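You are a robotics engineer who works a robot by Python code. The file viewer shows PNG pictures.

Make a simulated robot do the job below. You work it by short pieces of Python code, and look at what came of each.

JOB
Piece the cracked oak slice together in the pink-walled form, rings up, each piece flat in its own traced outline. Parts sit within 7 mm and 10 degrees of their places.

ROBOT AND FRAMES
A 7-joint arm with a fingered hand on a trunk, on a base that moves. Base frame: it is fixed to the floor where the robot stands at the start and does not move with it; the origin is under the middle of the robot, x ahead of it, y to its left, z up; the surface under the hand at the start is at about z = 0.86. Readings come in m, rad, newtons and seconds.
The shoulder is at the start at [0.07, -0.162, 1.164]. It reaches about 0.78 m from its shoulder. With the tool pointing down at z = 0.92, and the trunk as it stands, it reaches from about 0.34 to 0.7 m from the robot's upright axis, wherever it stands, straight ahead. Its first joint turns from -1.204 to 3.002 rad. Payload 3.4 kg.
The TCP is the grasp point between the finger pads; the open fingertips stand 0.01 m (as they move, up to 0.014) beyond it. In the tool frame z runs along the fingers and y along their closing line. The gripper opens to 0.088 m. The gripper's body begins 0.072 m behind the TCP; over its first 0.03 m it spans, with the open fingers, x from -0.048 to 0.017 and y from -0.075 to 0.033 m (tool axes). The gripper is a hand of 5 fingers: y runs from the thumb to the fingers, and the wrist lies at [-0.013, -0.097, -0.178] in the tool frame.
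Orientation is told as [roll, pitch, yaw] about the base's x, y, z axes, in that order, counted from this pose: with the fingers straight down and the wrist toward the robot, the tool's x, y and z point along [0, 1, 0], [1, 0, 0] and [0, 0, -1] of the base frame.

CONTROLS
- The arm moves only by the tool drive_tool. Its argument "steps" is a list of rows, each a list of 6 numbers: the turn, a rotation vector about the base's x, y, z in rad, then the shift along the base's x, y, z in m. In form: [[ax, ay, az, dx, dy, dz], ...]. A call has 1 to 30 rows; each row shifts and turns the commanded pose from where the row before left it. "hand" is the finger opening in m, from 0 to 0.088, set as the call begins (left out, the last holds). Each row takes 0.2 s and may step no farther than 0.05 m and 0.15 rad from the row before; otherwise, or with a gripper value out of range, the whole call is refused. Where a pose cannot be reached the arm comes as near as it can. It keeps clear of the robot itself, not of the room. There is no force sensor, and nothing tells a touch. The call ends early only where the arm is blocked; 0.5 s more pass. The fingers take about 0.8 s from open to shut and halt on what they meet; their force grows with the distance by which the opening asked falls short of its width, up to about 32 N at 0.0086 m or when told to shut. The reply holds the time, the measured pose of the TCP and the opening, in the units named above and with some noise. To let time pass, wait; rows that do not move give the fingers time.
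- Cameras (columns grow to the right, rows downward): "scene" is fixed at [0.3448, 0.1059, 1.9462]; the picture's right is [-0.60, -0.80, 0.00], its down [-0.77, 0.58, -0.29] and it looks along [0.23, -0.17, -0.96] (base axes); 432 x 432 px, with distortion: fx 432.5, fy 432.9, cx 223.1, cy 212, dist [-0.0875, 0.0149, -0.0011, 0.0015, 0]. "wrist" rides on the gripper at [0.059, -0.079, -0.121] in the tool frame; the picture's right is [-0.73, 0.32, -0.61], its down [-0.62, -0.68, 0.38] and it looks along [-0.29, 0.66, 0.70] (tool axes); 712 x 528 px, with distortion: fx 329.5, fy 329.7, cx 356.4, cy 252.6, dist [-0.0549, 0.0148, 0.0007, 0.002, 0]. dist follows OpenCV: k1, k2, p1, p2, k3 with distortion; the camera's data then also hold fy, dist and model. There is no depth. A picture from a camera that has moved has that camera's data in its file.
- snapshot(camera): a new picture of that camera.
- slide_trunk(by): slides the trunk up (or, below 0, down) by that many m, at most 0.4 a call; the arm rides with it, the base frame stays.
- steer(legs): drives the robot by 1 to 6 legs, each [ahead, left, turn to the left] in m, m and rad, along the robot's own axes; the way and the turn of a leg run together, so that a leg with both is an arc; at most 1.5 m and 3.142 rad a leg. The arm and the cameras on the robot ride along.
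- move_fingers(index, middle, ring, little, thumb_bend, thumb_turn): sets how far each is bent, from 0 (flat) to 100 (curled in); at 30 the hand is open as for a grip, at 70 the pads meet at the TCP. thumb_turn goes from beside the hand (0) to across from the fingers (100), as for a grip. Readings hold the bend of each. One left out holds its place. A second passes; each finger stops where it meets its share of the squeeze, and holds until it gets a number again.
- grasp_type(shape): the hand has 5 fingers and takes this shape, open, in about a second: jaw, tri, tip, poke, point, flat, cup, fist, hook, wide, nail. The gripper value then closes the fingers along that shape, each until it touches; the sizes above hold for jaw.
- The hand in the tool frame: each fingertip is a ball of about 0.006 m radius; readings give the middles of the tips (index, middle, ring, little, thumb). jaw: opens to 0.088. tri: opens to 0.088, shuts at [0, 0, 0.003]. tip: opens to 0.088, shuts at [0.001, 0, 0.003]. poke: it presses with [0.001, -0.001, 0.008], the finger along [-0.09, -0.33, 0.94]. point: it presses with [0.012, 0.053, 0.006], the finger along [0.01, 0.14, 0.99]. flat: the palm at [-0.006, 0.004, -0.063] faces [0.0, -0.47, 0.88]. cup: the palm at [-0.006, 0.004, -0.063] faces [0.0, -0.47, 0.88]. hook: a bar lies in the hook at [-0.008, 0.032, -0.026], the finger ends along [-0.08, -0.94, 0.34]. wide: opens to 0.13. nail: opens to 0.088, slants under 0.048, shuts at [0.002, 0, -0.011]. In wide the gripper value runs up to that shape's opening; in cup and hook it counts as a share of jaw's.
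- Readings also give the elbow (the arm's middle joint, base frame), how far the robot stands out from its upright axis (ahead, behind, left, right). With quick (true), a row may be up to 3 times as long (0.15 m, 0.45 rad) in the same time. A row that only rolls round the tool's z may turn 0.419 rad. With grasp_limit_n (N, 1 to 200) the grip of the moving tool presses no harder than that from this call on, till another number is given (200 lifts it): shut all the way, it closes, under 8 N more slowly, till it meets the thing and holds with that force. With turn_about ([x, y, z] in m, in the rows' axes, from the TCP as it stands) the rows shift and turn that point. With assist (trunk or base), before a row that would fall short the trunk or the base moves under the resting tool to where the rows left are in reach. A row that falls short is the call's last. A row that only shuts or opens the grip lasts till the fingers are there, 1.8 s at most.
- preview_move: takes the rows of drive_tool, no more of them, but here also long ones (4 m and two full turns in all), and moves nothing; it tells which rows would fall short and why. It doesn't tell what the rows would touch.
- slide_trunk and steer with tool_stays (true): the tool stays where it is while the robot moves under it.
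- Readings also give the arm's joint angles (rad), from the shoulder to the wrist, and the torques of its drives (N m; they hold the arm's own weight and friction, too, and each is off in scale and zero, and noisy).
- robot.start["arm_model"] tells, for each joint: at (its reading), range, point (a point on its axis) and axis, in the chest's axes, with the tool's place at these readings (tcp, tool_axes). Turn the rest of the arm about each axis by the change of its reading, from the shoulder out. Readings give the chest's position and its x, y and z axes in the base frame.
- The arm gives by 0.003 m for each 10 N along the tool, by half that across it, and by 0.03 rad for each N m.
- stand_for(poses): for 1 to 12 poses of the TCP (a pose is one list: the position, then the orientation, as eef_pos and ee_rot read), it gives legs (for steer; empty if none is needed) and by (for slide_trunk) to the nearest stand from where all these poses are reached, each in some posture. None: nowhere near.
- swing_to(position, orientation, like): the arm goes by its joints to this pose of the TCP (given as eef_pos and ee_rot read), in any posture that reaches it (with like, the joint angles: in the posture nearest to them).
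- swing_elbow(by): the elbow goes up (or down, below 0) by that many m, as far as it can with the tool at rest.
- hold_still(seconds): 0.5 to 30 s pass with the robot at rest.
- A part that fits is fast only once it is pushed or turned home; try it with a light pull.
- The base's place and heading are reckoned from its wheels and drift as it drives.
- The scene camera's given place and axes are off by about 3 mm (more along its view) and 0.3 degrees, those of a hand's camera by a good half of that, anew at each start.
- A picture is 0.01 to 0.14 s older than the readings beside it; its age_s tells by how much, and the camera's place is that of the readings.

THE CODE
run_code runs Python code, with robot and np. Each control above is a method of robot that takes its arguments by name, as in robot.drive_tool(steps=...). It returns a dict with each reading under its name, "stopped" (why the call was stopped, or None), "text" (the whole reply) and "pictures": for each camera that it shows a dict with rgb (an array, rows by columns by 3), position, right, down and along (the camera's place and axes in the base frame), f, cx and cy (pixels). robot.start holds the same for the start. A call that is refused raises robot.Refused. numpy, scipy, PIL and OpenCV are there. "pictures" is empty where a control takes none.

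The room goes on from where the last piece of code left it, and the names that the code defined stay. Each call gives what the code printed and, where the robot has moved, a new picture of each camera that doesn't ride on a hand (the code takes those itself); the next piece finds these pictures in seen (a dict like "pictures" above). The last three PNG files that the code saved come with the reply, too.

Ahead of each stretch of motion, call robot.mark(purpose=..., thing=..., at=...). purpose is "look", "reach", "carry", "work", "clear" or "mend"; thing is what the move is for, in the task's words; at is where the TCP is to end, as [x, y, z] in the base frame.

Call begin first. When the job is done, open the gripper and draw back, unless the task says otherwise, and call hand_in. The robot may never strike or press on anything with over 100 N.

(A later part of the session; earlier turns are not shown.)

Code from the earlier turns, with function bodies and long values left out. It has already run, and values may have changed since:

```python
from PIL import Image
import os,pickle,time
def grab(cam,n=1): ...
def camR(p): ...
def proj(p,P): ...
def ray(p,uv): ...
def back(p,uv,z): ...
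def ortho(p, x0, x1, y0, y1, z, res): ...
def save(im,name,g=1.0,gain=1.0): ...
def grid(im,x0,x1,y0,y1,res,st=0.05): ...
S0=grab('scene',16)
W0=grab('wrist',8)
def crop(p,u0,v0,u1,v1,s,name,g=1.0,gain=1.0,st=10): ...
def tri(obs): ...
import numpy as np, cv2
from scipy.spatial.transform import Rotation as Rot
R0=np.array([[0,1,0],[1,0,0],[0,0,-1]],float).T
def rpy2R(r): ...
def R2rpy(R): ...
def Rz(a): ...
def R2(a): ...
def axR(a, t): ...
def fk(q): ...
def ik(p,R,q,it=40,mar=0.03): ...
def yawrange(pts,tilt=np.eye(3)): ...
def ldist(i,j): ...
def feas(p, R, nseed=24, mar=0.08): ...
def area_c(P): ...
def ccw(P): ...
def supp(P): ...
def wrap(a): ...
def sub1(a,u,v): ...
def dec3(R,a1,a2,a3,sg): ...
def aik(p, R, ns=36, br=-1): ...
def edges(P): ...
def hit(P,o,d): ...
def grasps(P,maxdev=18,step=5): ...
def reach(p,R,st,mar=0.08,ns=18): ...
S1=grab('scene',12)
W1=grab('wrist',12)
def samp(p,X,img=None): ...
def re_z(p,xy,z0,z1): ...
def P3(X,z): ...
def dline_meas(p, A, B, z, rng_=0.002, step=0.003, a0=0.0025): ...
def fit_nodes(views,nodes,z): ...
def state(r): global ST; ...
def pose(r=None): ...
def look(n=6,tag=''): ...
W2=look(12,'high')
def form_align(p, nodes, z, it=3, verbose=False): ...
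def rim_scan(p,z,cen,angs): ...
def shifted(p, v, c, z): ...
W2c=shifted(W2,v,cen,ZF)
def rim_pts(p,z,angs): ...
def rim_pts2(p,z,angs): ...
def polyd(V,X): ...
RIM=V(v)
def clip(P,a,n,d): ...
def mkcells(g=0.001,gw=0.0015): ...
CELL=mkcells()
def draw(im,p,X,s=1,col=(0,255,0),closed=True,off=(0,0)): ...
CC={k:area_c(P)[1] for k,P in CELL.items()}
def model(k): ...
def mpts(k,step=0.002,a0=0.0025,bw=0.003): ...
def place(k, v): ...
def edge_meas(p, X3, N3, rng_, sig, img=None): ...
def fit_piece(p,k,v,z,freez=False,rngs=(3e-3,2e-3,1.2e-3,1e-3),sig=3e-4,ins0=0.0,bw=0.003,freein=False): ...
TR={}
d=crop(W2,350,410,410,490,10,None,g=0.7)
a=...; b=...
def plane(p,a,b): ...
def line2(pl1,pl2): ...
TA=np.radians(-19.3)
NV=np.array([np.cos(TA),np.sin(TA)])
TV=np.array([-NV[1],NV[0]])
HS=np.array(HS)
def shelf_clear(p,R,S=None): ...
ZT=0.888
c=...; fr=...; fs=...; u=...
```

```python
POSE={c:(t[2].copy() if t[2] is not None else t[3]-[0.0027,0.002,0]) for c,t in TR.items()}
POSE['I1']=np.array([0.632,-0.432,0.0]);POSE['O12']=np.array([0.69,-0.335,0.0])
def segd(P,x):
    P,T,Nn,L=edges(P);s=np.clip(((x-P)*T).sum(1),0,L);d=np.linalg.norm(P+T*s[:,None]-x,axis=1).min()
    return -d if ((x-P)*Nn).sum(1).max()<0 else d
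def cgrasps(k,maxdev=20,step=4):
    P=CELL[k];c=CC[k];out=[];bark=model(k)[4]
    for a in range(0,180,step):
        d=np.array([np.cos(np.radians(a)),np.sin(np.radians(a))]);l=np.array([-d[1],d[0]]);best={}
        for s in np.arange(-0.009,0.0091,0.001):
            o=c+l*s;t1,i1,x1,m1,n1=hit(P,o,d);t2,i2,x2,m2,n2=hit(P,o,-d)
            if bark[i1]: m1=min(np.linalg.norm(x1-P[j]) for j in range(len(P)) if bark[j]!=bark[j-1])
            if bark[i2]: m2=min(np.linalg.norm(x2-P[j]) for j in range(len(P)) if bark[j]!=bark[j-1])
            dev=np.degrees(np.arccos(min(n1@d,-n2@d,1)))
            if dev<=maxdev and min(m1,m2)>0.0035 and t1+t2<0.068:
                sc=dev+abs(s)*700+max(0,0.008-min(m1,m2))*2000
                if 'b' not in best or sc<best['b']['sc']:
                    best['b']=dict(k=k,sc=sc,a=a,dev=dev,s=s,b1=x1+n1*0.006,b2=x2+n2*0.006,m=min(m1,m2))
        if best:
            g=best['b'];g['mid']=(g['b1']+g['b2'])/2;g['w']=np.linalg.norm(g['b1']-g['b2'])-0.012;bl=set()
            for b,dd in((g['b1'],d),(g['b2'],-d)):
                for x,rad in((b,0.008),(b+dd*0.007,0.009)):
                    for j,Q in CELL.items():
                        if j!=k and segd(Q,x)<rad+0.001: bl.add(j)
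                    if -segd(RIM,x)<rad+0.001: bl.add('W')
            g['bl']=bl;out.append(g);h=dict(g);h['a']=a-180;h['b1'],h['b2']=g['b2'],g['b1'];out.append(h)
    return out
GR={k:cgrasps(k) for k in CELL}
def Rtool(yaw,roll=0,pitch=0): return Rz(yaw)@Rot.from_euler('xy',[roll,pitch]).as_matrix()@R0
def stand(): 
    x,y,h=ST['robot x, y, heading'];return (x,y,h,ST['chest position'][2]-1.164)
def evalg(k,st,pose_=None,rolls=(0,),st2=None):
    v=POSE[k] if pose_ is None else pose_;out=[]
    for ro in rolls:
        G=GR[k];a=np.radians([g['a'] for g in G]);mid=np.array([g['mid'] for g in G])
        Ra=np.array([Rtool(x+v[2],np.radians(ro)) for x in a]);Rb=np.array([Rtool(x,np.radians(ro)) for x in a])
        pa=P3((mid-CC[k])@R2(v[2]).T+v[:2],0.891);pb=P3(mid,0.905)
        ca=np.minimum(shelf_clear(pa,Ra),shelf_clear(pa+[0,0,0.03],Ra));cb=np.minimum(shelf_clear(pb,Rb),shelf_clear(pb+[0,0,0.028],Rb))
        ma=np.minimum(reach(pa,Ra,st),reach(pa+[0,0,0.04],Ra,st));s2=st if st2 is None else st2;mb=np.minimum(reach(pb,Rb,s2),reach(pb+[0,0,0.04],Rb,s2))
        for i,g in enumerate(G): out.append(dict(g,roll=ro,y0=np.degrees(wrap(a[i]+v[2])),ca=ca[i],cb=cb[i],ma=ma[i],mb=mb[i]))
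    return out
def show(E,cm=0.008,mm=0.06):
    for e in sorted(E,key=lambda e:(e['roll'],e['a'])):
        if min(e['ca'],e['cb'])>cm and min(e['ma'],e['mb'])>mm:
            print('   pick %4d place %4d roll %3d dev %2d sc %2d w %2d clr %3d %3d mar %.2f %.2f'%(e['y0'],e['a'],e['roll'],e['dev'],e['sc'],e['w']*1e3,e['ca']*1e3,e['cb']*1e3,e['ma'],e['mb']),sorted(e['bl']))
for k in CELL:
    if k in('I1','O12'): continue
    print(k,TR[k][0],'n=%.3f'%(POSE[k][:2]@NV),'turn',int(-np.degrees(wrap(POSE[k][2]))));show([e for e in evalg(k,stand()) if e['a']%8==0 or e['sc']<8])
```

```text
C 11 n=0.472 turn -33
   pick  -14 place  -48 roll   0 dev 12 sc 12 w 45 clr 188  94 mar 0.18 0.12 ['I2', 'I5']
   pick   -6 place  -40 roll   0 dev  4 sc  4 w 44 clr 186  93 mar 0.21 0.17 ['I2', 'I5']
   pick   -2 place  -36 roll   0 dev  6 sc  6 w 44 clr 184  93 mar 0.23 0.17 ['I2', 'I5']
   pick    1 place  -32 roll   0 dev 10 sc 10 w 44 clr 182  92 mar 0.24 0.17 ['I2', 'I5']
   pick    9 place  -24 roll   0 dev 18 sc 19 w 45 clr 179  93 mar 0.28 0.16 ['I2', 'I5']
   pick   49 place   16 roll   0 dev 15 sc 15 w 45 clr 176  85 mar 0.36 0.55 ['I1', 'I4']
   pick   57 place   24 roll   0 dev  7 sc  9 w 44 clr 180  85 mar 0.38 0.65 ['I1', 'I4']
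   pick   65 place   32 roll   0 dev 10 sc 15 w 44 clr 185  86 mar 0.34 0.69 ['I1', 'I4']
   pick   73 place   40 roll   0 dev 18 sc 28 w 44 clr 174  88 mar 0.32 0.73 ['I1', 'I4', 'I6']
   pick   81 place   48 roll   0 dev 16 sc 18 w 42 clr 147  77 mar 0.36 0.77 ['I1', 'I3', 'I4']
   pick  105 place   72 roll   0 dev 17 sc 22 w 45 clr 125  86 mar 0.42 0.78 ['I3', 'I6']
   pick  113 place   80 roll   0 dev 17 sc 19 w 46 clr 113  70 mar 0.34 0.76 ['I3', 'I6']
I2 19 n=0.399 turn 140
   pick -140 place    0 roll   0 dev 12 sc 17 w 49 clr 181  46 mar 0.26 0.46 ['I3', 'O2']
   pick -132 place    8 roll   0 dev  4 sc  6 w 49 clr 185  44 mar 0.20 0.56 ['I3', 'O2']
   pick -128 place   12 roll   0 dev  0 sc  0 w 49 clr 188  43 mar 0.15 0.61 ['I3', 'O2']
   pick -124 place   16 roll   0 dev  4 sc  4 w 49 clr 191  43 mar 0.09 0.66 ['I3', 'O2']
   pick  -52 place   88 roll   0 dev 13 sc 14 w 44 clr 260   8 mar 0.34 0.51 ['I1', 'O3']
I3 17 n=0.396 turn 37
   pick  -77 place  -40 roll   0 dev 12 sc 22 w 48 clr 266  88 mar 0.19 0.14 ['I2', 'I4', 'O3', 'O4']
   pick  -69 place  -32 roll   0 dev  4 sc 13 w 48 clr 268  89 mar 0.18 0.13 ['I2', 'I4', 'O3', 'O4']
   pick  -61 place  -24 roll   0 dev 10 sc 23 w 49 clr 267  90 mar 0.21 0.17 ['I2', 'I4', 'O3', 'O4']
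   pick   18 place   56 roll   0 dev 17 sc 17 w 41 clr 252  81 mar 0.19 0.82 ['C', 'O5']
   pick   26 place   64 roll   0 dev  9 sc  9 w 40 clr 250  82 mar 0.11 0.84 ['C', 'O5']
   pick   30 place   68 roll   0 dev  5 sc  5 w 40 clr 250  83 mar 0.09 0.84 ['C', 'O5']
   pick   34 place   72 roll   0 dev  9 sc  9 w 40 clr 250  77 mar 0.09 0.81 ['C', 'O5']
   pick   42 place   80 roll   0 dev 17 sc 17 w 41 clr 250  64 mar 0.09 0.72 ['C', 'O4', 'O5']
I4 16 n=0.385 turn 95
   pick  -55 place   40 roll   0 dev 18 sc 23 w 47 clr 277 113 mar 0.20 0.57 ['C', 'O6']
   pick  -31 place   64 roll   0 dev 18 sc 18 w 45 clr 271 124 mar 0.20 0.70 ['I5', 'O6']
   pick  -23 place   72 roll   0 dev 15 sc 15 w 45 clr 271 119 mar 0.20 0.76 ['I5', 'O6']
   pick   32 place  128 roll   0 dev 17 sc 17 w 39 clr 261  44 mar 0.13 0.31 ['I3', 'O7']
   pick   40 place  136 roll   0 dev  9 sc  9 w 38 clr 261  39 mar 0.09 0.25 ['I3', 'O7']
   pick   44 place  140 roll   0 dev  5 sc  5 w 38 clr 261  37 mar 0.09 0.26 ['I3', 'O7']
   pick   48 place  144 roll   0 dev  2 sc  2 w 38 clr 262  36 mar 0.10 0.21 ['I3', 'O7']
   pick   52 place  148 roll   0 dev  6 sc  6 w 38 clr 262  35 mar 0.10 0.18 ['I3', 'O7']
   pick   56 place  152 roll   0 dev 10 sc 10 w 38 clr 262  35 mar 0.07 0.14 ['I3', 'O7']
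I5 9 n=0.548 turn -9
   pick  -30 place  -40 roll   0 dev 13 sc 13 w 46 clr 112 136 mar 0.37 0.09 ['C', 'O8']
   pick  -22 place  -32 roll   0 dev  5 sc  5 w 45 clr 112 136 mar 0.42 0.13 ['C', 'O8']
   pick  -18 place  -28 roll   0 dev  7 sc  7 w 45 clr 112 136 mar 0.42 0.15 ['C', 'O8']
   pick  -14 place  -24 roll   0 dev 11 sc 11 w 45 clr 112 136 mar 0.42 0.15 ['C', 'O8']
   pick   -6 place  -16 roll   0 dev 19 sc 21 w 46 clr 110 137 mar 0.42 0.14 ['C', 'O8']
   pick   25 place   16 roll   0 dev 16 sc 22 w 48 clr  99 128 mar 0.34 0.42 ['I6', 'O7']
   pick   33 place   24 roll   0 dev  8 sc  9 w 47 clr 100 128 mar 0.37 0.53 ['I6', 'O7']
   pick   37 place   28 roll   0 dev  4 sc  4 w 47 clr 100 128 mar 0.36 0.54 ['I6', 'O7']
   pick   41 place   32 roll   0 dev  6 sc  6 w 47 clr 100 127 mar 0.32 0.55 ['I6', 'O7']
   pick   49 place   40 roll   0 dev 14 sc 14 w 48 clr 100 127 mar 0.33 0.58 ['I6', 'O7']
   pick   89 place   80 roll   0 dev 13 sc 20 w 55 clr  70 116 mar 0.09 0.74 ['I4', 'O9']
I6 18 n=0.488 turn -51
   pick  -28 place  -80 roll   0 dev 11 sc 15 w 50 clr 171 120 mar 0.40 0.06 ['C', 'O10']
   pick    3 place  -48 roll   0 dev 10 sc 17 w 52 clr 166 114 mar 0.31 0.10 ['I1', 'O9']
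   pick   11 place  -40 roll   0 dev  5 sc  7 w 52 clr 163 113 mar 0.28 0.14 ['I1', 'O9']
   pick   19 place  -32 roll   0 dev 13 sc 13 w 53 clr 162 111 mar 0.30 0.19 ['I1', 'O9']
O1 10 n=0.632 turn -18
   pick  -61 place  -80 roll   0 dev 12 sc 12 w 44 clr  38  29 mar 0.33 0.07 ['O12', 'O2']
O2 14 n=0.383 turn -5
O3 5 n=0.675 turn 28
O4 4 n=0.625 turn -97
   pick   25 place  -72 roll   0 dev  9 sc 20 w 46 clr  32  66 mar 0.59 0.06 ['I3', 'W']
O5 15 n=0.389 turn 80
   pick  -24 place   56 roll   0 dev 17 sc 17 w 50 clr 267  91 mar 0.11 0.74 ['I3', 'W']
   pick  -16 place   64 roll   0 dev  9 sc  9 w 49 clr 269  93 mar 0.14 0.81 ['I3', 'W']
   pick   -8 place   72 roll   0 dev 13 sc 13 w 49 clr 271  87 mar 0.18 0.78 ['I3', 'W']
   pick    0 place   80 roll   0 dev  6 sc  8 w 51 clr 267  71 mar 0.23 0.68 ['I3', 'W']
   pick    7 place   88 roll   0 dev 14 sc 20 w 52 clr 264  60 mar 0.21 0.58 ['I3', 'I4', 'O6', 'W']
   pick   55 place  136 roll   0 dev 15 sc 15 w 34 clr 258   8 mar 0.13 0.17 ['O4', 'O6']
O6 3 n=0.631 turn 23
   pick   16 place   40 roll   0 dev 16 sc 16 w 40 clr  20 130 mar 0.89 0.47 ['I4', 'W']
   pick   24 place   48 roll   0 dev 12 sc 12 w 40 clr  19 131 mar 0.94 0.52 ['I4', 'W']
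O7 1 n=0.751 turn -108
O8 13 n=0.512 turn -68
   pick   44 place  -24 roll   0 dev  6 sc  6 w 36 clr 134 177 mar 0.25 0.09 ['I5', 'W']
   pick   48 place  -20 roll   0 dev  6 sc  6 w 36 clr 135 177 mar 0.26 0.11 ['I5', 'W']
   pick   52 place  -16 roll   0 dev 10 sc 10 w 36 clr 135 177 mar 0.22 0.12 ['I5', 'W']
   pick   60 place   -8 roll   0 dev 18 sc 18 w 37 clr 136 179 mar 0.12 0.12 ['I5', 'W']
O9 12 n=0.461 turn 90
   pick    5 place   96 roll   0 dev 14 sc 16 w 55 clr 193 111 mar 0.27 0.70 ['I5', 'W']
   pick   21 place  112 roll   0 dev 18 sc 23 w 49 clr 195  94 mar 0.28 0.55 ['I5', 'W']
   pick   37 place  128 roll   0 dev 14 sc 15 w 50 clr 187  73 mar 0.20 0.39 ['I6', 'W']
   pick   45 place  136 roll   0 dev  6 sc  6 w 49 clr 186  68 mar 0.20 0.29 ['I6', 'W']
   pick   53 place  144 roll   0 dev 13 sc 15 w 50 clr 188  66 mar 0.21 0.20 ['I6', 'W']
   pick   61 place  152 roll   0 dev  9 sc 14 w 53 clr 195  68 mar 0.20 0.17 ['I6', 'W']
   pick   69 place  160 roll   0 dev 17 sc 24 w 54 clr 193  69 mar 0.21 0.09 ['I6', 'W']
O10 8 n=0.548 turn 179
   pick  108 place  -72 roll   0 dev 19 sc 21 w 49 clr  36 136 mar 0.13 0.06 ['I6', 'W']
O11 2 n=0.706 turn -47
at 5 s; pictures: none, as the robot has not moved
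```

```python
def mkst(tb,hd=15,dz=0.13,nb=0.03):
    b=nb*NV+tb*TV;return (b[0],b[1],np.radians(hd),dz)
STS={'R2':mkst(-0.05),'R':mkst(0.12),'M':stand(),'L':mkst(0.45,0)}
def table(k,pose_=None,rolls=(0,10,20,-10),cm=0.008,maxsc=22):
    E={s:evalg(k,st,pose_,rolls) for s,st in STS.items()};seen_=set()
    for i,e in sorted(enumerate(E['M']),key=lambda t:(t[1]['a'],abs(t[1]['roll']))):
        if min(e['ca'],e['cb'])<cm or e['sc']>maxsc or e['a'] in seen_: continue
        pa=[s for s in STS if E[s][i]['ma']>0.1];pb=[s for s in STS if E[s][i]['mb']>0.1]
        if pa and pb:
            seen_.add(e['a']);print('   pick %4d place %4d roll %3d dev %2d sc %2d w %2d clr %3d %3d'%(e['y0'],e['a'],e['roll'],e['dev'],e['sc'],e['w']*1e3,e['ca']*1e3,e['cb']*1e3),pa,pb,sorted(e['bl']))
for k in ['O1','O2','O3','O4','O5','O8','O10','O11','I2']:
    print(k);table(k,maxsc=26)
```

```text
40 clr  17  15 ['R2', 'R'] ['R', 'M', 'L'] ['I1', 'W']
O2
   pick   -2 place   -8 roll   0 dev 19 sc 19 w 40 clr 274  11 ['L'] ['R', 'M', 'L'] ['I2', 'W']
   pick    1 place   -4 roll   0 dev 15 sc 15 w 40 clr 272   9 ['L'] ['R', 'M', 'L'] ['I2', 'W']
   pick    5 place    0 roll   0 dev 11 sc 16 w 44 clr 273   8 ['L'] ['R', 'M', 'L'] ['I2', 'W']
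   pick    9 place    4 roll -10 dev  8 sc 13 w 44 clr 275   9 ['L'] ['R', 'M', 'L'] ['I2', 'W']
   pick   73 place   68 roll -10 dev 19 sc 19 w 50 clr 280  15 ['R2', 'R', 'M', 'L'] ['M', 'L'] ['O1', 'O3']
O3
   pick  -92 place  -64 roll  20 dev 14 sc 14 w 44 clr  12  46 ['R', 'M'] ['R', 'M', 'L'] ['I2', 'W']
   pick  -88 place  -60 roll  20 dev 18 sc 18 w 44 clr  18  44 ['R', 'M'] ['R', 'M', 'L'] ['I2', 'W']
O4
   pick    9 place  -88 roll  10 dev 10 sc 13 w 47 clr  29  79 ['R2', 'R', 'M'] ['L'] ['I3', 'W']
   pick   13 place  -84 roll  10 dev  6 sc 10 w 47 clr  28  81 ['R2', 'R', 'M'] ['L'] ['I3', 'W']
   pick   17 place  -80 roll   0 dev  2 sc  8 w 46 clr  34  66 ['R2', 'R', 'M'] ['L'] ['I3', 'W']
   pick   21 place  -76 roll   0 dev  5 sc 13 w 46 clr  33  67 ['R2', 'R', 'M'] ['L'] ['I3', 'W']
   pick   25 place  -72 roll   0 dev  9 sc 20 w 46 clr  32  66 ['R2', 'R', 'M'] ['L'] ['I3', 'W']
O5
   pick -128 place  -48 roll   0 dev 19 sc 19 w 34 clr 197 102 ['R2'] ['R', 'M', 'L'] ['O4', 'O6']
   pick -124 place  -44 roll   0 dev 15 sc 15 w 34 clr 201 102 ['R2'] ['R', 'L'] ['O4', 'O6']
   pick -104 place  -24 roll  20 dev  4 sc  4 w 33 clr 281 102 ['L'] ['R2', 'R', 'M', 'L'] ['O4', 'O6']
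   pick -100 place  -20 roll  20 dev  8 sc  8 w 33 clr 287 102 ['L'] ['R2', 'R', 'M', 'L'] ['O4', 'O6']
   pick  -96 place  -16 roll  20 dev 12 sc 12 w 33 clr 294 102 ['L'] ['R2', 'R', 'M', 'L'] ['O4', 'O6']
   pick  -92 place  -12 roll  20 dev 16 sc 16 w 34 clr 295 101 ['L'] ['R2', 'R', 'M', 'L'] ['O4', 'O6']
   pick  -24 place   56 roll   0 dev 17 sc 17 w 50 clr 267  91 ['M', 'L'] ['R2', 'R', 'M', 'L'] ['I3', 'W']
   pick  -20 place   60 roll   0 dev 13 sc 13 w 49 clr 268  92 ['M', 'L'] ['R2', 'R', 'M', 'L'] ['I3', 'W']
   pick  -16 place   64 roll   0 dev  9 sc  9 w 49 clr 269  93 ['M', 'L'] ['R2', 'R', 'M', 'L'] ['I3', 'W']
   pick  -12 place   68 roll   0 dev  9 sc  9 w 49 clr 270  93 ['M', 'L'] ['R2', 'R', 'M', 'L'] ['I3', 'W']
   pick   -8 place   72 roll   0 dev 13 sc 13 w 49 clr 271  87 ['M', 'L'] ['R', 'M', 'L'] ['I3', 'W']
   pick   -4 place   76 roll   0 dev  5 sc  9 w 51 clr 268  76 ['M', 'L'] ['R', 'M', 'L'] ['I3', 'W']
   pick    0 place   80 roll   0 dev  6 sc  8 w 51 clr 267  71 ['M', 'L'] ['R', 'M', 'L'] ['I3', 'W']
   pick    3 place   84 roll   0 dev 10 sc 13 w 51 clr 266  67 ['M', 'L'] ['R', 'M', 'L'] ['I3', 'I4', 'W']
   pick    7 place   88 roll   0 dev 14 sc 20 w 52 clr 264  60 ['M', 'L'] ['R', 'M', 'L'] ['I3', 'I4', 'O6', 'W']
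   pick   51 place  132 roll   0 dev 19 sc 19 w 34 clr 258  10 ['R2', 'R', 'M', 'L'] ['M'] ['O4', 'O6']
   pick   55 place  136 roll   0 dev 15 sc 15 w 34 clr 258   8 ['R2', 'R', 'M', 'L'] ['M'] ['O4', 'O6']
   pick   59 place  140 roll -10 dev 11 sc 11 w 33 clr 268  17 ['R2', 'R', 'M', 'L'] ['R', 'M'] ['O4', 'O6']
   pick   63 place  144 roll -10 dev  7 sc  7 w 33 clr 270  14 ['R2', 'R', 'M', 'L'] ['R', 'M'] ['O4', 'O6']
   pick   67 place  148 roll -10 dev  3 sc  3 w 33 clr 271  11 ['R2', 'R', 'M', 'L'] ['M'] ['O4', 'O6']
   pick   71 place  152 roll -10 dev  0 sc  0 w 33 clr 272   8 ['R2', 'R', 'M'] ['M'] ['O4', 'O6']
O8
   pick   24 place  -44 roll   0 dev 17 sc 23 w 40 clr 145 178 ['R2', 'R', 'M'] ['R'] ['I5', 'W']
   pick   32 place  -36 roll   0 dev 18 sc 18 w 36 clr 135 177 ['R2', 'R', 'M'] ['R'] ['I5', 'W']
   pick   36 place  -32 roll   0 dev 14 sc 14 w 36 clr 134 177 ['R2', 'R', 'M'] ['R'] ['I5', 'W']
   pick   40 place  -28 roll   0 dev 10 sc 10 w 36 clr 134 177 ['R2', 'R', 'M'] ['R'] ['I5', 'W']
   pick   44 place  -24 roll   0 dev  6 sc  6 w 36 clr 134 177 ['R2', 'R', 'M'] ['R'] ['I5', 'W']
   pick   48 place  -20 roll   0 dev  6 sc  6 w 36 clr 135 177 ['R2', 'R', 'M'] ['R', 'M'] ['I5', 'W']
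   pick   52 place  -16 roll   0 dev 10 sc 10 w 36 clr 135 177 ['R2', 'R', 'M'] ['R', 'M', 'L'] ['I5', 'W']
   pick   56 place  -12 roll   0 dev 14 sc 14 w 36 clr 136 178 ['R2', 'R', 'M'] ['R', 'M', 'L'] ['I5', 'W']
   pick   60 place   -8 roll   0 dev 18 sc 18 w 37 clr 136 179 ['R2', 'R', 'M'] ['R', 'M', 'L'] ['I5', 'W']
   pick  136 place   68 roll   0 dev 16 sc 16 w 46 clr  48 170 ['R2'] ['R', 'M', 'L'] ['O7', 'O9']
   pick  140 place   72 roll   0 dev 17 sc 17 w 46 clr  47 163 ['R2'] ['R', 'M', 'L'] ['O7', 'O9']
   pick -155 place  136 roll  10 dev 17 sc 23 w 40 clr  83  72 ['L'] ['M', 'L'] ['I5', 'W']
   pick -147 place  144 roll  10 dev 18 sc 18 w 36 clr  79  73 ['L'] ['M', 'L'] ['I5', 'W']
   pick -143 place  148 roll  10 dev 14 sc 14 w 36 clr  82  74 ['L'] ['M', 'L'] ['I5', 'W']
   pick -139 place  152 roll   0 dev 10 sc 10 w 36 clr  63  82 ['L'] ['M', 'L'] ['I5', 'W']
   pick -135 place  156 roll   0 dev  6 sc  6 w 36 clr  67  82 ['L'] ['M', 'L'] ['I5', 'W']
   pick -131 place  160 roll   0 dev  6 sc  6 w 36 clr  70  82 ['L'] ['M', 'L'] ['I5', 'W']
   pick -127 place  164 roll   0 dev 10 sc 10 w 36 clr  75  83 ['L'] ['M', 'L'] ['I5', 'W']
   pick -123 place  168 roll   0 dev 14 sc 14 w 36 clr  79  85 ['L'] ['M', 'L'] ['I5', 'W']
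   pick -119 place  172 roll -10 dev 18 sc 18 w 37 clr  63  80 ['L'] ['M', 'L'] ['I5', 'W']
O10
   pick -107 place   72 roll   0 dev 17 sc 17 w 48 clr  65 112 ['L'] ['R', 'M', 'L'] ['I6', 'W']
   pick -103 place   76 roll   0 dev 13 sc 13 w 48 clr  72 106 ['L'] ['M', 'L'] ['I6', 'W']
   pick  -99 place   80 roll   0 dev  9 sc  9 w 47 clr  78  99 ['L'] ['M', 'L'] ['I6', 'W']
   pick  -95 place   84 roll   0 dev  5 sc  5 w 47 clr  85  92 ['L'] ['M', 'L'] ['I6', 'W']
   pick  -91 place   88 roll   0 dev  1 sc  1 w 47 clr  92  86 ['L'] ['M', 'L'] ['I6', 'W']
   pick  -87 place   92 roll   0 dev  3 sc  3 w 47 clr 100  80 ['L'] ['M', 'L'] ['I6', 'W']
   pick  -83 place   96 roll   0 dev  7 sc  7 w 47 clr 107  74 ['L'] ['M', 'L'] ['I6', 'W']
   pick  -79 place  100 roll   0 dev 11 sc 11 w 47 clr 115  68 ['L'] ['M', 'L'] ['I6', 'W']
   pick  -75 place  104 roll   0 dev 15 sc 16 w 48 clr 121  64 ['L'] ['M', 'L'] ['I6', 'W']
   pick  -71 place  108 roll   0 dev 19 sc 21 w 49 clr 117  61 ['L'] ['M', 'L'] ['I6', 'W']
O11
I2
   pick  135 place  -84 roll  10 dev 12 sc 16 w 42 clr 150  66 ['R2', 'R'] ['L'] ['I1', 'O3']
   pick  139 place  -80 roll  10 dev 16 sc 21 w 42 clr 150  63 ['R2', 'R'] ['L'] ['I1', 'O3']
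   pick  159 place  -60 roll   0 dev 18 sc 18 w 41 clr 159  57 ['M'] ['M', 'L'] ['C', 'O3']
   pick -144 place   -4 roll   0 dev 16 sc 24 w 50 clr 179  48 ['M'] ['R', 'M', 'L'] ['I3', 'O2']
   pick -140 place    0 roll   0 dev 12 sc 17 w 49 clr 181  46 ['M'] ['R', 'M', 'L'] ['I3', 'O2']
   pick -136 place    4 roll   0 dev  8 sc 11 w 49 clr 183  44 ['M'] ['R', 'M', 'L'] ['I3', 'O2']
   pick -132 place    8 roll   0 dev  4 sc  6 w 49 clr 185  44 ['M'] ['R', 'M', 'L'] ['I3', 'O2']
   pick -128 place   12 roll   0 dev  0 sc  0 w 49 clr 188  43 ['M'] ['R', 'M', 'L'] ['I3', 'O2']
   pick -124 place   16 roll   0 dev  4 sc  4 w 49 clr 191  43 ['L'] ['R', 'M', 'L'] ['I3', 'O2']
   pick -120 place   20 roll   0 dev  8 sc  8 w 49 clr 196  42 ['L'] ['R', 'M', 'L'] ['I3', 'O2']
   pick -116 place   24 roll   0 dev 12 sc 12 w 49 clr 202  41 ['L'] ['R', 'M', 'L'] ['I3', 'O2']
   pick -112 place   28 roll   0 dev 16 sc 16 w 50 clr 207  40 ['L'] ['R', 'M', 'L'] ['I3', 'O2']
   pick  -56 place   84 roll   0 dev 17 sc 17 w 44 clr 261  15 ['R', 'M'] ['M', 'L'] ['I1', 'O3']
   pick  -52 place   88 roll   0 dev 13 sc 14 w 44 clr 260   8 ['R', 'M'] ['M', 'L'] ['I1', 'O3']
   pick  -48 place   92 roll -10 dev  9 sc 11 w 43 clr 258  29 ['R', 'M', 'L'] ['R', 'M', 'L'] ['I1', 'O3']
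   pick  -44 place   96 roll -10 dev 12 sc 16 w 42 clr 258  21 ['R', 'M'] ['M', 'L'] ['I1', 'O3']
   pick  -40 place  100 roll -10 dev 16 sc 21 w 42 clr 258  13 ['R', 'M'] ['M', 'L'] ['I1', 'O3']
at 5 s; pictures: none, as the robot has not moved
```

```python
def chest():
    return np.array(ST['chest position']),np.array(ST['chest axes']).T
def fkw(q):
    c,A=chest();x,R,P,_=fk(q);return x@A.T+c,A@R,P@A.T+c
def sols(p,R,br=-1,ns=36):
    c,A=chest();q,el,m=aik(((p-c)@A)[None],(A.T@R)[None],ns=ns,br=br);return q[0],el[0],m[0]
qn=np.array(ST['joint angles']);print(fkw(qn)[0])
p=np.array([0.4927,-0.0204,1.0]);R=Rtool(np.radians(57))
q,el,m=sols(p,R)
for i in range(0,36,2):
    if m[i]>0: print(i,q[i].round(2),el[i].round(2),m[i].round(2))
i=int(np.argmax(m));qt=q[i]
s=np.linspace(0,1,13)[:,None];x,Rr,P=fkw(qn+(qt-qn)*s)
for j in range(13):
    line=x[0]+(x[-1]-x[0])*np.clip((x[j]-x[0])@(x[-1]-x[0])/np.sum((x[-1]-x[0])**2),0,1)
    print(x[j],round(np.linalg.norm(x[j]-line),3),round(shelf_clear(x[j],Rr[j]),3),P[j,3])
```

```text
[[0.6663 0.2248 1.2481]]
6 [ 2.75  0.99  2.35  2.09 -2.16 -0.41 -2.84] [ 0.15 -0.43  0.13] 0.16
20 [-0.99  1.04  0.82  2.09  1.64 -1.02 -0.76] [-0.04 -0.44 -0.09] 0.17
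22 [-0.78  0.93  0.77  2.09  1.56 -1.2  -0.76] [-0.04 -0.42 -0.13] 0.22
24 [-0.61  0.82  0.76  2.09  1.49 -1.38 -0.77] [-0.03 -0.4  -0.17] 0.04
[0.6663 0.2248 1.2481] 0.0 0.165 [ 0.4792 -0.0495  1.3703]
[0.6078 0.299  1.2272] 0.097 0.213 [ 0.4889 -0.0488  1.3272]
[0.5602 0.3459 1.2517] 0.161 0.235 [ 0.4892 -0.0512  1.2833]
[0.5462 0.3589 1.3015] 0.188 0.218 [ 0.4803 -0.0566  1.241 ]
[0.572  0.3379 1.3475] 0.178 0.203 [ 0.4626 -0.0648  1.2023]
[0.6259 0.2891 1.3644] 0.139 0.168 [ 0.4373 -0.0755  1.1692]
[0.6856 0.223  1.3401] 0.094 0.128 [ 0.4057 -0.0881  1.1435]
[0.7279 0.1517 1.2783] 0.1 0.115 [ 0.3696 -0.1021  1.1263]
[0.7373 0.0866 1.1949] 0.138 0.062 [ 0.331  -0.1168  1.1185]
[0.7101 0.0354 1.1103] 0.147 0.05 [ 0.2921 -0.1315  1.1205]
[0.6522 0.0015 1.043 ] 0.123 0.08 [ 0.2551 -0.1455  1.1321]
[ 0.5755 -0.0158  1.0048] 0.071 0.121 [ 0.2221 -0.1582  1.1526]
[ 0.4925 -0.0203  0.9999] 0.0 0.182 [ 0.1949 -0.1688  1.1805]
at 5 s; pictures: none, as the robot has not moved
```

```python
def rows_between(poses):
    out=[]
    for (p0,Ra),(p1,Rb) in zip(poses[:-1],poses[1:]):
        out.append([float(x) for x in np.r_[Rot.from_matrix(Rb@Ra.T).as_rotvec(),p1-p0]])
    return out
def pv(poses,start=None):
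    r=robot.preview_move(steps=rows_between([start or pose()]+poses));return r
Y=lambda a,ro=0,pi=0:Rtool(np.radians(a),np.radians(ro),np.radians(pi))
r=pv([(np.array([0.4927,-0.0204,0.96]),Y(57)),(np.array([0.4927,-0.0204,0.89]),Y(57)),(np.array([0.4927,-0.0204,0.96]),Y(57)),(np.array([0.663,0.187,0.96]),Y(24)),(np.array([0.663,0.187,0.90]),Y(24))])
print(r)
r=pv([(np.array([0.663,0.187,0.92]),Y(a)) for a in range(20,170,10)]);print(r['text'])
r=pv([(np.array([0.663,0.187,0.92]),Y(a)) for a in range(20,-120,-10)]);print(r['text'])
```

```text
{'stopped': None, 'text': 'would fall short: row 1 (row 1: joint 7 at its end (1 is at the shoulder); short by 0.136 m and 0.244 rad; another posture of the arm reaches the last pose; with assist the robot looks for a place from which the rows are in reach)\nfingertips at the last pose, as now bent (base frame): [[0.704, 0.213, 0.9], [0.711, 0.2, 0.899], [0.716, 0.188, 0.902], [0.72, 0.175, 0.918], [0.616, 0.168, 0.9]]', 'would fall short': 'row 1 (row 1: joint 7 at its end (1 is at the shoulder); short by 0.136 m and 0.244 rad; another posture of the arm reaches the last pose; with assist the robot looks for a place from which the rows are in reach)', 'fingertips at the last pose, as now bent (base frame)': [[0.704, 0.213, 0.9], [0.711, 0.2, 0.899], [0.716, 0.188, 0.902], [0.72, 0.175, 0.918], [0.616, 0.168, 0.9]], 'pictures': {}}
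would fall short: row 6, 7, 8, 9, 10, 11, 12, 13, 14, 15 (row 6: joint 3, 7 at its end (1 is at the shoulder); short by 0.002 m and 0.209 rad; no clear posture reaches the last pose from here; it does with the base 0.1 m ahead and 0.0 to the left; it does with the tool turned by [-0.087, -0.244, 0.0] rad about the base axes; with assist the robot looks for a place from which the rows are in reach)
fingertips at the last pose, as now bent (base frame): [[0.614, 0.2, 0.92], [0.617, 0.214, 0.919], [0.622, 0.227, 0.922], [0.629, 0.238, 0.938], [0.708, 0.171, 0.92]]
every row is in reach
fingertips at the last pose, as now bent (base frame): [[0.649, 0.141, 0.92], [0.636, 0.144, 0.919], [0.623, 0.149, 0.922], [0.611, 0.155, 0.938], [0.679, 0.235, 0.92]]
at 5 s; pictures: scene
```

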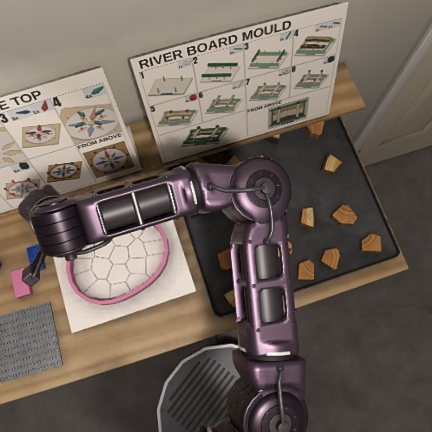

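```python
def seq(k,g,ro=0,v=None,pi=0):
    v=POSE[k] if v is None else v
    y1=(g['a']+200)%360-200;y0=(np.degrees(np.radians(g['a'])+v[2])+230)%360-230
    pa=np.r_[(g['mid']-CC[k])@R2(v[2]).T+v[:2],0.891];pb=np.r_[g['mid'],0.903]
    return pa,y0,pb,y1
def interp_path(p0,y0,p1,y1,n): return [(p0+(p1-p0)*s,Y(y0+(y1-y0)*s)) for s in np.linspace(0,1,n+1)[1:]]
def try_seq(pa,y0,pb,y1):
    up=np.array([0,0,0.05]);x,R=pose();yc=np.degrees(R2rpy(R)[2])
    P=interp_path(x,yc,pa+up,y0,3)+[(pa,Y(y0)),(pa+up,Y(y0))]+interp_path(pa+up,y0,pb+up,y1,3)+[(pb,Y(y1))]
    r=pv(P);return r.get('would fall short')
t=time.time();RES={}
for k in CELL:
    if k in('I1','O12','O7','O11'): continue
    E=evalg(k,stand());print(k)
    # one representative per cluster
    E=[e for e in E if min(e['ca'],e['cb'])>0.0];E.sort(key=lambda e:e['sc']);done=[]
    for e in E:
        if any(abs(wrap(np.radians(e['a']-d)))<0.3 for d in done): continue
        done.append(e['a']);pa,y0,pb,y1=seq(k,e)
        if y0>70 or y1>90 or y1<-150 or y0<-190: continue
        f=try_seq(pa,y0,pb,y1)
        print('   pick %4d place %4d dev %2d sc %2d clr %3d %3d'%(y0,y1,e['dev'],e['sc'],e['ca']*1e3,e['cb']*1e3),sorted(e['bl']),'OK' if not f else f[:90].replace('(1 is at the shoulder)',''))
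print(time.time()-t)
```

```text
C
   pick   -6 place  -40 dev  4 sc  4 clr 186  93 ['I2', 'I5'] row 3, 4, 5, 6, 7 (row 3: joint 3, 5 at its end ; short by 0.02 m an
   pick   57 place   24 dev  7 sc  9 clr 180  85 ['I1', 'I4'] row 3 (row 3: joint 7 at its end ; short by 0.14 m and 0.262 rad; an
   pick  -70 place -104 dev 13 sc 17 clr 201  65 ['I3', 'I6'] row 2, 3, 4, 5, 6, 7 (row 2: joint 3, 6 at its end ; short by 0.068 
   pick  -98 place -132 dev 16 sc 18 clr 152  16 ['I1', 'I3', 'I4'] row 2, 3, 4, 5, 6, 7, 8, 9 (row 2: joint 3, 6 at its end ; short by 
I2
   pick -128 place   12 dev  0 sc  0 clr 188  43 ['I3', 'O2'] row 1, 2, 3, 4, 5, 6, 7 (row 1: joint 3, 6 at its end ; short by 0.0
I3
   pick   30 place   68 dev  5 sc  5 clr 250  83 ['C', 'O5'] row 9 (row 9: joint 1, 2 at its end ; short by 0.052 m and 0.0 rad; 
   pick -149 place -112 dev  5 sc  5 clr 173  43 ['C', 'O5'] row 1, 2, 3, 4, 5, 6, 7, 8 (row 1: joint 3, 6 at its end ; short by 
   pick  -69 place  -32 dev  4 sc 13 clr 268  89 ['I2', 'I4', 'O3', 'O4'] row 1, 2, 3, 4, 5, 6, 7 (row 1: joint 3, 4, 6 at its end ; short by 
I4
   pick -131 place  -36 dev  2 sc  2 clr 197 131 ['I3', 'O7'] row 1, 2, 3, 4, 5, 6, 7, 8 (row 1: joint 3, 6 at its end ; short by 
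   pick  -27 place   68 dev 14 sc 14 clr 271 125 ['I5', 'O6'] row 2, 3, 4, 5, 6, 7, 8, 9 (row 2: joint 4, 6 at its end ; short by 
   pick  -55 place   40 dev 18 sc 23 clr 277 113 ['C', 'O6'] row 2, 3, 4, 5, 6, 7 (row 2: joint 4, 6 at its end ; short by 0.194 
I5
   pick   37 place   28 dev  4 sc  4 clr 100 128 ['I6', 'O7'] row 2 (row 2: joint 7 at its end ; short by 0.041 m and 0.035 rad; a
   pick  -22 place  -32 dev  5 sc  5 clr 112 136 ['C', 'O8'] OK
   pick  -82 place  -92 dev  5 sc  8 clr 112 126 ['I4', 'O9'] row 2, 3, 4, 5, 6, 7 (row 2: joint 3, 6 at its end ; short by 0.132 
I6
   pick  -40 place  -92 dev  1 sc  1 clr 170  93 ['C', 'O10'] row 7, 8, 9 (row 7: joint 6 at its end ; short by 0.152 m and 0.209 
   pick   11 place  -40 dev  5 sc  7 clr 163 113 ['I1', 'O9'] row 2, 7, 8, 9 (row 2: joint 7 at its end ; short by 0.042 m and 0.0
   pick  -88 place -140 dev  9 sc  9 clr 158  30 ['I5', 'O11'] row 1, 2, 3, 4, 5, 6, 7, 8, 9 (row 1: joint 3, 6 at its end ; short 
   pick  -20 place  -72 dev 19 sc 31 clr 171 121 ['C', 'I1', 'O10', 'O9'] row 7, 8, 9 (row 7: joint 2, 7 at its end ; short by 0.085 m and 0.1
O1
   pick   18 place    0 dev  9 sc  9 clr  19  19 ['I1', 'W'] row 2, 3, 4, 5, 6, 7 (row 2: joint 7 at its end ; short by 0.123 m a
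   pick  -61 place  -80 dev 12 sc 12 clr  38  29 ['O12', 'O2'] OK
   pick   -1 place  -20 dev 15 sc 17 clr  23  22 ['I1', 'W'] row 2, 3, 4, 5, 6 (row 2: joint 7 at its end ; short by 0.032 m and 
O2
   pick    9 place    4 dev  8 sc 13 clr 270   6 ['I2', 'W'] row 2, 3, 4, 5, 6 (row 2: joint 4 at its end ; short by 0.105 m and 
   pick  -22 place  -28 dev 14 sc 29 clr 279  16 ['I1', 'I2', 'O1', 'W'] row 2, 3, 4, 5, 6 (row 2: joint 4, 6 at its end ; short by 0.112 m a
   pick  -46 place  -52 dev 18 sc 30 clr 279  18 ['I1', 'I2', 'O1', 'W'] row 2, 3, 4, 5, 6, 7 (row 2: joint 4, 6 at its end ; short by 0.115 
O3
   pick  -60 place  -32 dev 14 sc 27 clr   3  38 ['I2', 'I3', 'O4', 'W'] OK
O4
   pick   17 place  -80 dev  2 sc  8 clr  34  66 ['I3', 'W'] row 3 (row 3: joint 7 at its end ; short by 0.07 m and 0.0 rad; anot
   pick   -2 place -100 dev 18 sc 21 clr  36  39 ['I3', 'W'] OK
O5
   pick -108 place  -28 dev  0 sc  0 clr 223 101 ['O4', 'O6'] row 2, 3, 4, 5, 6, 7, 8 (row 2: joint 3, 6 at its end ; short by 0.1
   pick    0 place   80 dev  6 sc  8 clr 267  71 ['I3', 'W'] row 2, 3, 4, 5, 6, 9 (row 2: joint 4 at its end ; short by 0.142 m a
   pick -180 place -100 dev  6 sc  8 clr 179  70 ['I3', 'W'] row 1, 2, 3, 4, 5, 6, 7, 8 (row 1: joint 3, 6 at its end ; short by 
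   pick  -20 place   60 dev 13 sc 13 clr 268  92 ['I3', 'W'] row 2, 3, 4, 5, 6, 7, 8, 9 (row 2: joint 4 at its end ; short by 0.1
   pick -128 place  -48 dev 19 sc 19 clr 197 102 ['O4', 'O6'] row 2, 3, 4, 5, 6, 7, 8 (row 2: joint 3, 6 at its end ; short by 0.1
O6
   pick   20 place   44 dev 12 sc 12 clr  19 131 ['I4', 'W'] OK
O8
   pick   44 place  -24 dev  6 sc  6 clr 134 177 ['I5', 'W'] row 2, 3, 4, 5, 6, 7 (row 2: joint 7 at its end ; short by 0.108 m a
   pick  -43 place -112 dev 16 sc 16 clr 147 130 ['O7', 'O9'] row 6, 7, 8, 9 (row 6: joint 6 at its end ; short by 0.008 m and 0.0
   pick   24 place  -44 dev 17 sc 23 clr 145 178 ['I5', 'W'] row 6, 7 (row 6: joint 7 at its end ; short by 0.085 m and 0.209 rad
O9
   pick -134 place  -44 dev  6 sc  6 clr 119 161 ['I6', 'W'] row 1, 2, 3, 4, 5, 6, 7 (row 1: joint 3, 6 at its end ; short by 0.0
   pick -170 place  -80 dev 10 sc 14 clr 108 170 ['I5', 'W'] row 1, 2, 3, 4, 5, 6, 7 (row 1: joint 3, 6 at its end ; short by 0.0
   pick -114 place  -24 dev 13 sc 18 clr 150 163 ['I6', 'W'] row 2, 3, 4, 5, 6, 7 (row 2: joint 3, 6 at its end ; short by 0.173 
O10
   pick  -91 place   88 dev  1 sc  1 clr  92  86 ['I6', 'W'] row 2, 3, 4, 5, 6, 8, 9 (row 2: joint 3, 6 at its end ; short by 0.0
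   pick -183 place   -4 dev 13 sc 13 clr  18 125 ['O11', 'O9'] row 2, 3, 4, 5, 6, 7 (row 2: joint 3, 6 at its end ; short by 0.157 
10.174877643585205
at 5 s; pictures: scene
```

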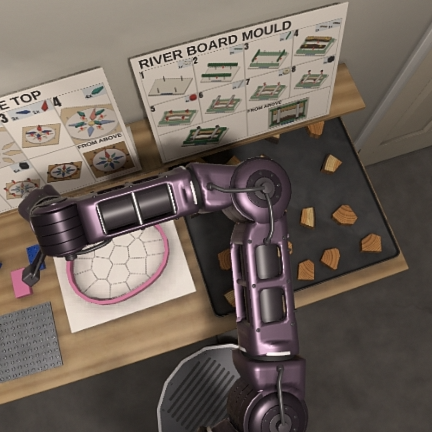

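```python
from scipy.spatial.transform import Slerp
def dense(poses,ds=0.02,da=0.07):
    P=[];Rs=[];I=[]
    for i,((p0,Ra),(p1,Rb)) in enumerate(zip(poses[:-1],poses[1:])):
        w=Rot.from_matrix(Rb@Ra.T).as_rotvec();n=max(1,int(np.ceil(max(np.linalg.norm(p1-p0)/ds,np.linalg.norm(w)/da))))
        s=np.arange(1,n+1)/n
        P.append(p0+(p1-p0)*s[:,None]);Rs.append(Rot.from_rotvec(w*s[:,None]).as_matrix()@Ra);I+=[i]*n
    return np.concatenate(P),np.concatenate(Rs),np.array(I)
def emu(poses,q,c,A,mar=0.0):
    P,Rs,I=dense(poses);q=np.array(q)[None];Qs=[];E=[]
    for p,R in zip(P,Rs):
        q,e,_=ik(((p-c)@A)[None],(A.T@R)[None],q,5,mar);Qs.append(q[0]);E.append(e[0])
    return np.array(Qs),np.array(E),I
c,A=chest();up=np.array([0,0,0.05])
for k,a in [('C',-40),('C',24),('I3',68),('I5',28),('I5',-32),('I6',-92),('I6',-40),('O1',-80),('O4',-80),('O4',-100),('O6',44),('O8',-112),('O8',-44)]:
    g=[g for g in GR[k] if g['a']==a][0];pa,y0,pb,y1=seq(k,g);x,R=pose();yc=np.degrees(R2rpy(R)[2])
    P=interp_path(x,yc,pa+up,y0,3)+[(pa,Y(y0)),(pa+up,Y(y0))]+interp_path(pa+up,y0,pb+up,y1,3)+[(pb,Y(y1))]
    Qs,E,I=emu([pose()]+P,qn,c,A)
    print(k,a,sorted(set((I[E>2e-3]+1).tolist())),Qs[I==3][-1].round(2),Qs[-1].round(2),'|',(pv(P).get('would fall short') or 'OK')[:60])
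```

```text
C -40 [3, 4, 5, 6] [ 1.72  1.72 -2.57  2.18 -2.86  0.74 -1.62] [ 1.47  0.56 -2.22  1.65 -2.3   1.31 -0.74] | row 3, 4, 5, 6, 7 (row 3: joint 3, 5 at its end (1 is at the
C 24 [3, 6] [-0.88  1.81 -0.32  1.87 -2.24 -0.28 -2.95] [ 0.36  0.7  -0.55  1.76 -2.62  1.09 -2.71] | row 3 (row 3: joint 7 at its end (1 is at the shoulder); sho
I3 68 [8, 9] [ 0.2   1.71 -1.99  1.44 -2.04 -0.94 -2.91] [-1.15  2.57  0.01  1.73 -1.77 -0.38 -2.81] | row 9 (row 9: joint 1, 2 at its end (1 is at the shoulder); 
I5 28 [2] [-0.9   1.72 -0.45  1.29 -2.45 -0.66 -2.42] [ 0.47  0.82 -0.86  1.88 -2.65  1.03 -2.47] | row 2 (row 2: joint 7 at its end (1 is at the shoulder); sho
I5 -32 [] [ 1.78  1.88 -2.57  1.75 -2.82  0.46 -1.65] [ 1.48  0.53 -2.25  1.8  -2.38  1.35 -0.69] | OK
I6 -92 [6, 7] [ 1.94  2.28 -2.38  1.45 -2.19  0.44 -2.52] [ 1.52  0.08 -2.49  1.02 -1.34  1.37 -0.39] | row 7, 8, 9 (row 7: joint 6 at its end (1 is at the shoulder
I6 -40 [2, 7, 8, 9] [-0.02  1.53 -1.78  0.89 -2.01 -1.   -2.33] [-1.15  2.57  0.21  2.1   0.35 -0.79 -3.  ] | row 2, 7, 8, 9 (row 2: joint 7 at its end (1 is at the shoul
O1 -80 [] [ 1.14  1.4  -2.47  0.8  -1.24  0.14 -2.14] [ 1.36  0.1  -2.34  0.57 -1.56  1.35 -0.87] | OK
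O4 -80 [3, 4] [-1.15  1.81 -0.01  1.41 -2.06 -0.26 -2.43] [ 1.54  0.57 -2.35  1.44 -1.86  1.33 -0.46] | row 3 (row 3: joint 7 at its end (1 is at the shoulder); sho
O4 -100 [] [ 1.32  1.53 -2.21  1.5  -2.68  0.16 -1.77] [ 1.56  0.49 -2.44  1.3  -1.55  1.34 -0.31] | OK
O6 44 [] [ 1.23  1.35 -2.01  1.51 -1.94  0.16 -2.75] [ 1.18  1.22 -1.9   1.92 -2.52  0.42 -2.37] | OK
O8 -112 [6, 7] [ 1.92  2.16 -2.5   1.74 -2.69  0.65 -1.81] [ 1.57  0.15 -2.47  1.29 -1.2   1.36  0.04] | row 6, 7, 8, 9 (row 6: joint 6 at its end (1 is at the shoul
O8 -44 [2, 6, 7, 8, 9] [-0.19  1.68 -1.32  1.28 -2.21 -0.75 -2.53] [-1.15  2.57  0.29  2.28  0.52 -0.96 -3.  ] | row 6, 7 (row 6: joint 7 at its end (1 is at the shoulder);
at 5 s; pictures: scene
```

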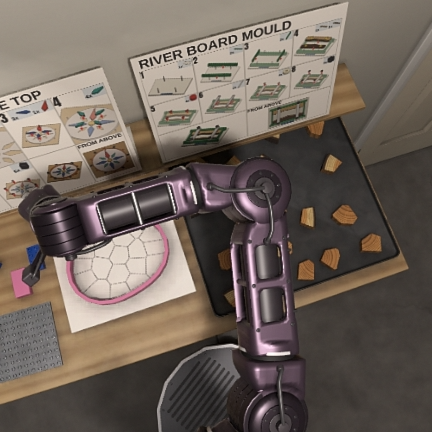

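```python
def RtoolB(y,ro,pi=None):
    pi=np.zeros_like(y) if pi is None else pi
    return Rot.from_euler('xyz',np.c_[ro,pi,y]).as_matrix()@R0
def st2c(st): return np.array([st[0],st[1],1.164+st[3]]),Rz(st[2])
QH=np.array([1.45,1.0,-1.7,1.7,0.8,-0.7,1.0])
def run_batch(q,way,st,ns,mar=0.06):
    # way: list of (N,5) arrays x,y,z,yaw,roll
    c,A=st2c(st);err=np.zeros(len(q));mm=np.full(len(q),9.);Q=[];ez=np.full(len(q),9.)
    for a,b,n in zip(way[:-1],way[1:],ns):
        for s in np.arange(1,n+1)/n:
            w=a+(b-a)*s;q,e,P=ik((w[:,:3]-c)@A,A.T@RtoolB(w[:,3],w[:,4]),q,3 if s<1 else 6,mar)
            err=np.maximum(err,e);ez=np.minimum(ez,P[:,3,2]+c[2])
        Q.append(q)
    return Q,err,ez
def home(st):
    c,A=st2c(st);p=c+A@[0.50,-0.16,0];p[2]=0.96;y=st[2]+0.3
    q,e,_=ik(((p-c)@A)[None],(A.T@Rtool(y))[None],QH[None],60);return np.r_[p,y,0],q[0]
CAND=[]
for k in CELL:
    if k in('I1','O12','O7','O11'): continue
    E=[e for e in evalg(k,stand(),None,(0,-10,10,20)) if min(e['ca'],e['cb'])>0.007 and e['sc']<=21];E.sort(key=lambda e:e['sc']+abs(e['roll'])*0.6);done=[]
    for e in E:
        if any(abs(wrap(np.radians(e['a']-d)))<0.18 for d in done): continue
        done.append(e['a']);v=POSE[k];ro=np.radians(e['roll'])
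        y1=np.radians((e['a']+130)%360-130);y0=(y1+v[2]+np.radians(170))%(2*np.pi)-np.radians(170)
        e['wa']=np.r_[(e['mid']-CC[k])@R2(v[2]).T+v[:2],0.891,y0,ro];e['wb']=np.r_[e['mid'],0.905,y1,ro];CAND.append(e)
print(len(CAND))
WA=np.array([e['wa'] for e in CAND]);WB=np.array([e['wb'] for e in CAND]);CK=np.array([e['k'] for e in CAND]);U=np.array([0,0,0.05,0,0])
def test_stand(st):
    h,q=home(st);N=len(CAND);H=np.tile(h,(N,1));q=np.tile(q,(N,1))
    Qa,ea,za=run_batch(q,[H,WA+U,WA],st,[14,2]);Qb,eb,zb=run_batch(q,[H,WB+U,WB],st,[14,2])
    Qc,ec,zc=run_batch(Qa[-1],[WA,WA+U,WB+U,WB],st,[2,20,2])
    return (ea<2e-3)&(za>1.03),(eb<2e-3)&(zb>1.03),(ea<2e-3)&(ec<2e-3)&(np.minimum(za,zc)>1.03)
t=time.time();OKS={}
for tb,hd,nb in [(0.28,15,0.03),(0.36,15,0.03),(0.45,0,0.03),(0.36,0,0.0),(0.3,-15,0.03),(0.5,-15,0.03),(0.15,15,0.0),(0.15,15,0.03),(0.0,15,0.03)]:
    for dz in (-0.03,0.05,0.13,0.19):
        st=mkst(tb,hd,dz,nb);a,b,c_=test_stand(st);OKS[(tb,hd,nb,dz)]=(a,b,c_)
        print(tb,hd,nb,dz,a.sum(),b.sum(),c_.sum(),len(set(CK[c_])),sorted(map(str,set(CK)-set(CK[c_]))))
print(time.time()-t)
```

```text
107
0.28 15 0.03 -0.03 39 67 14 7 ['I2', 'I4', 'I6', 'O10', 'O2', 'O4', 'O5', 'O8']
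0.28 15 0.03 0.05 44 75 23 10 ['I2', 'O1', 'O10', 'O2', 'O4']
0.28 15 0.03 0.13 50 82 25 12 ['I3', 'O10', 'O8']
0.28 15 0.03 0.19 36 51 21 11 ['I3', 'I6', 'O1', 'O8']
0.36 15 0.03 -0.03 36 50 16 7 ['I2', 'I6', 'O1', 'O10', 'O2', 'O4', 'O5', 'O8']
0.36 15 0.03 0.05 42 67 20 8 ['I2', 'I6', 'O1', 'O10', 'O4', 'O5', 'O8']
0.36 15 0.03 0.13 42 82 23 11 ['I6', 'O1', 'O4', 'O5']
0.36 15 0.03 0.19 29 51 16 9 ['I3', 'I6', 'O1', 'O10', 'O4', 'O6']
0.45 0 0.03 -0.03 36 64 18 10 ['I6', 'O1', 'O10', 'O4', 'O8']
0.45 0 0.03 0.05 43 75 32 12 ['I6', 'O1', 'O8']
0.45 0 0.03 0.13 41 88 25 11 ['I4', 'I6', 'O1', 'O9']
0.45 0 0.03 0.19 28 55 14 7 ['I2', 'I6', 'O1', 'O10', 'O3', 'O4', 'O6', 'O9']
0.36 0 0.0 -0.03 42 61 25 12 ['O1', 'O10', 'O4']
0.36 0 0.0 0.05 49 69 32 13 ['I6', 'O1']
0.36 0 0.0 0.13 46 73 31 13 ['I6', 'O1']
0.36 0 0.0 0.19 41 51 19 8 ['O1', 'O10', 'O3', 'O4', 'O5', 'O6', 'O8']
0.3 -15 0.03 -0.03 47 59 27 12 ['I4', 'O1', 'O5']
0.3 -15 0.03 0.05 53 60 29 13 ['O1', 'O10']
0.3 -15 0.03 0.13 68 57 35 13 ['O1', 'O10']
0.3 -15 0.03 0.19 37 38 14 7 ['I4', 'I6', 'O1', 'O10', 'O4', 'O5', 'O8', 'O9']
0.5 -15 0.03 -0.03 32 70 26 12 ['I6', 'O1', 'O8']
0.5 -15 0.03 0.05 37 79 27 11 ['I6', 'O1', 'O3', 'O8']
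0.5 -15 0.03 0.13 40 84 31 9 ['I2', 'I6', 'O1', 'O3', 'O4', 'O8']
0.5 -15 0.03 0.19 23 59 17 7 ['I2', 'I6', 'O1', 'O10', 'O3', 'O4', 'O6', 'O8']
0.15 15 0.0 -0.03 41 57 19 8 ['I2', 'I4', 'O10', 'O2', 'O3', 'O4', 'O5']
0.15 15 0.0 0.05 49 59 27 10 ['I2', 'O10', 'O2', 'O4', 'O5']
0.15 15 0.0 0.13 51 53 20 8 ['I2', 'I4', 'O1', 'O10', 'O2', 'O5', 'O8']
0.15 15 0.0 0.19 34 32 11 5 ['I2', 'I4', 'I6', 'O1', 'O10', 'O2', 'O4', 'O5', 'O8', 'O9']
0.15 15 0.03 -0.03 33 60 15 8 ['I2', 'I4', 'O10', 'O2', 'O3', 'O4', 'O5']
0.15 15 0.03 0.05 44 67 25 10 ['I2', 'O10', 'O2', 'O4', 'O5']
0.15 15 0.03 0.13 50 64 24 12 ['I4', 'O1', 'O10']
0.15 15 0.03 0.19 36 41 13 6 ['I2', 'I4', 'I6', 'O1', 'O10', 'O2', 'O5', 'O8', 'O9']
0.0 15 0.03 -0.03 40 31 13 5 ['I2', 'I3', 'I4', 'O1', 'O10', 'O2', 'O3', 'O4', 'O5', 'O9']
0.0 15 0.03 0.05 46 27 10 4 ['I2', 'I3', 'I4', 'I6', 'O1', 'O10', 'O2', 'O3', 'O4', 'O5', 'O9']
0.0 15 0.03 0.13 64 18 8 5 ['I2', 'I4', 'I6', 'O1', 'O10', 'O2', 'O3', 'O4', 'O5', 'O9']
0.0 15 0.03 0.19 43 6 1 1 ['C', 'I2', 'I3', 'I4', 'I5', 'I6', 'O1', 'O10', 'O2', 'O3', 'O4', 'O5', 'O8', 'O9']
19.916699171066284
at 5 s; pictures: none, as the robot has not moved
```

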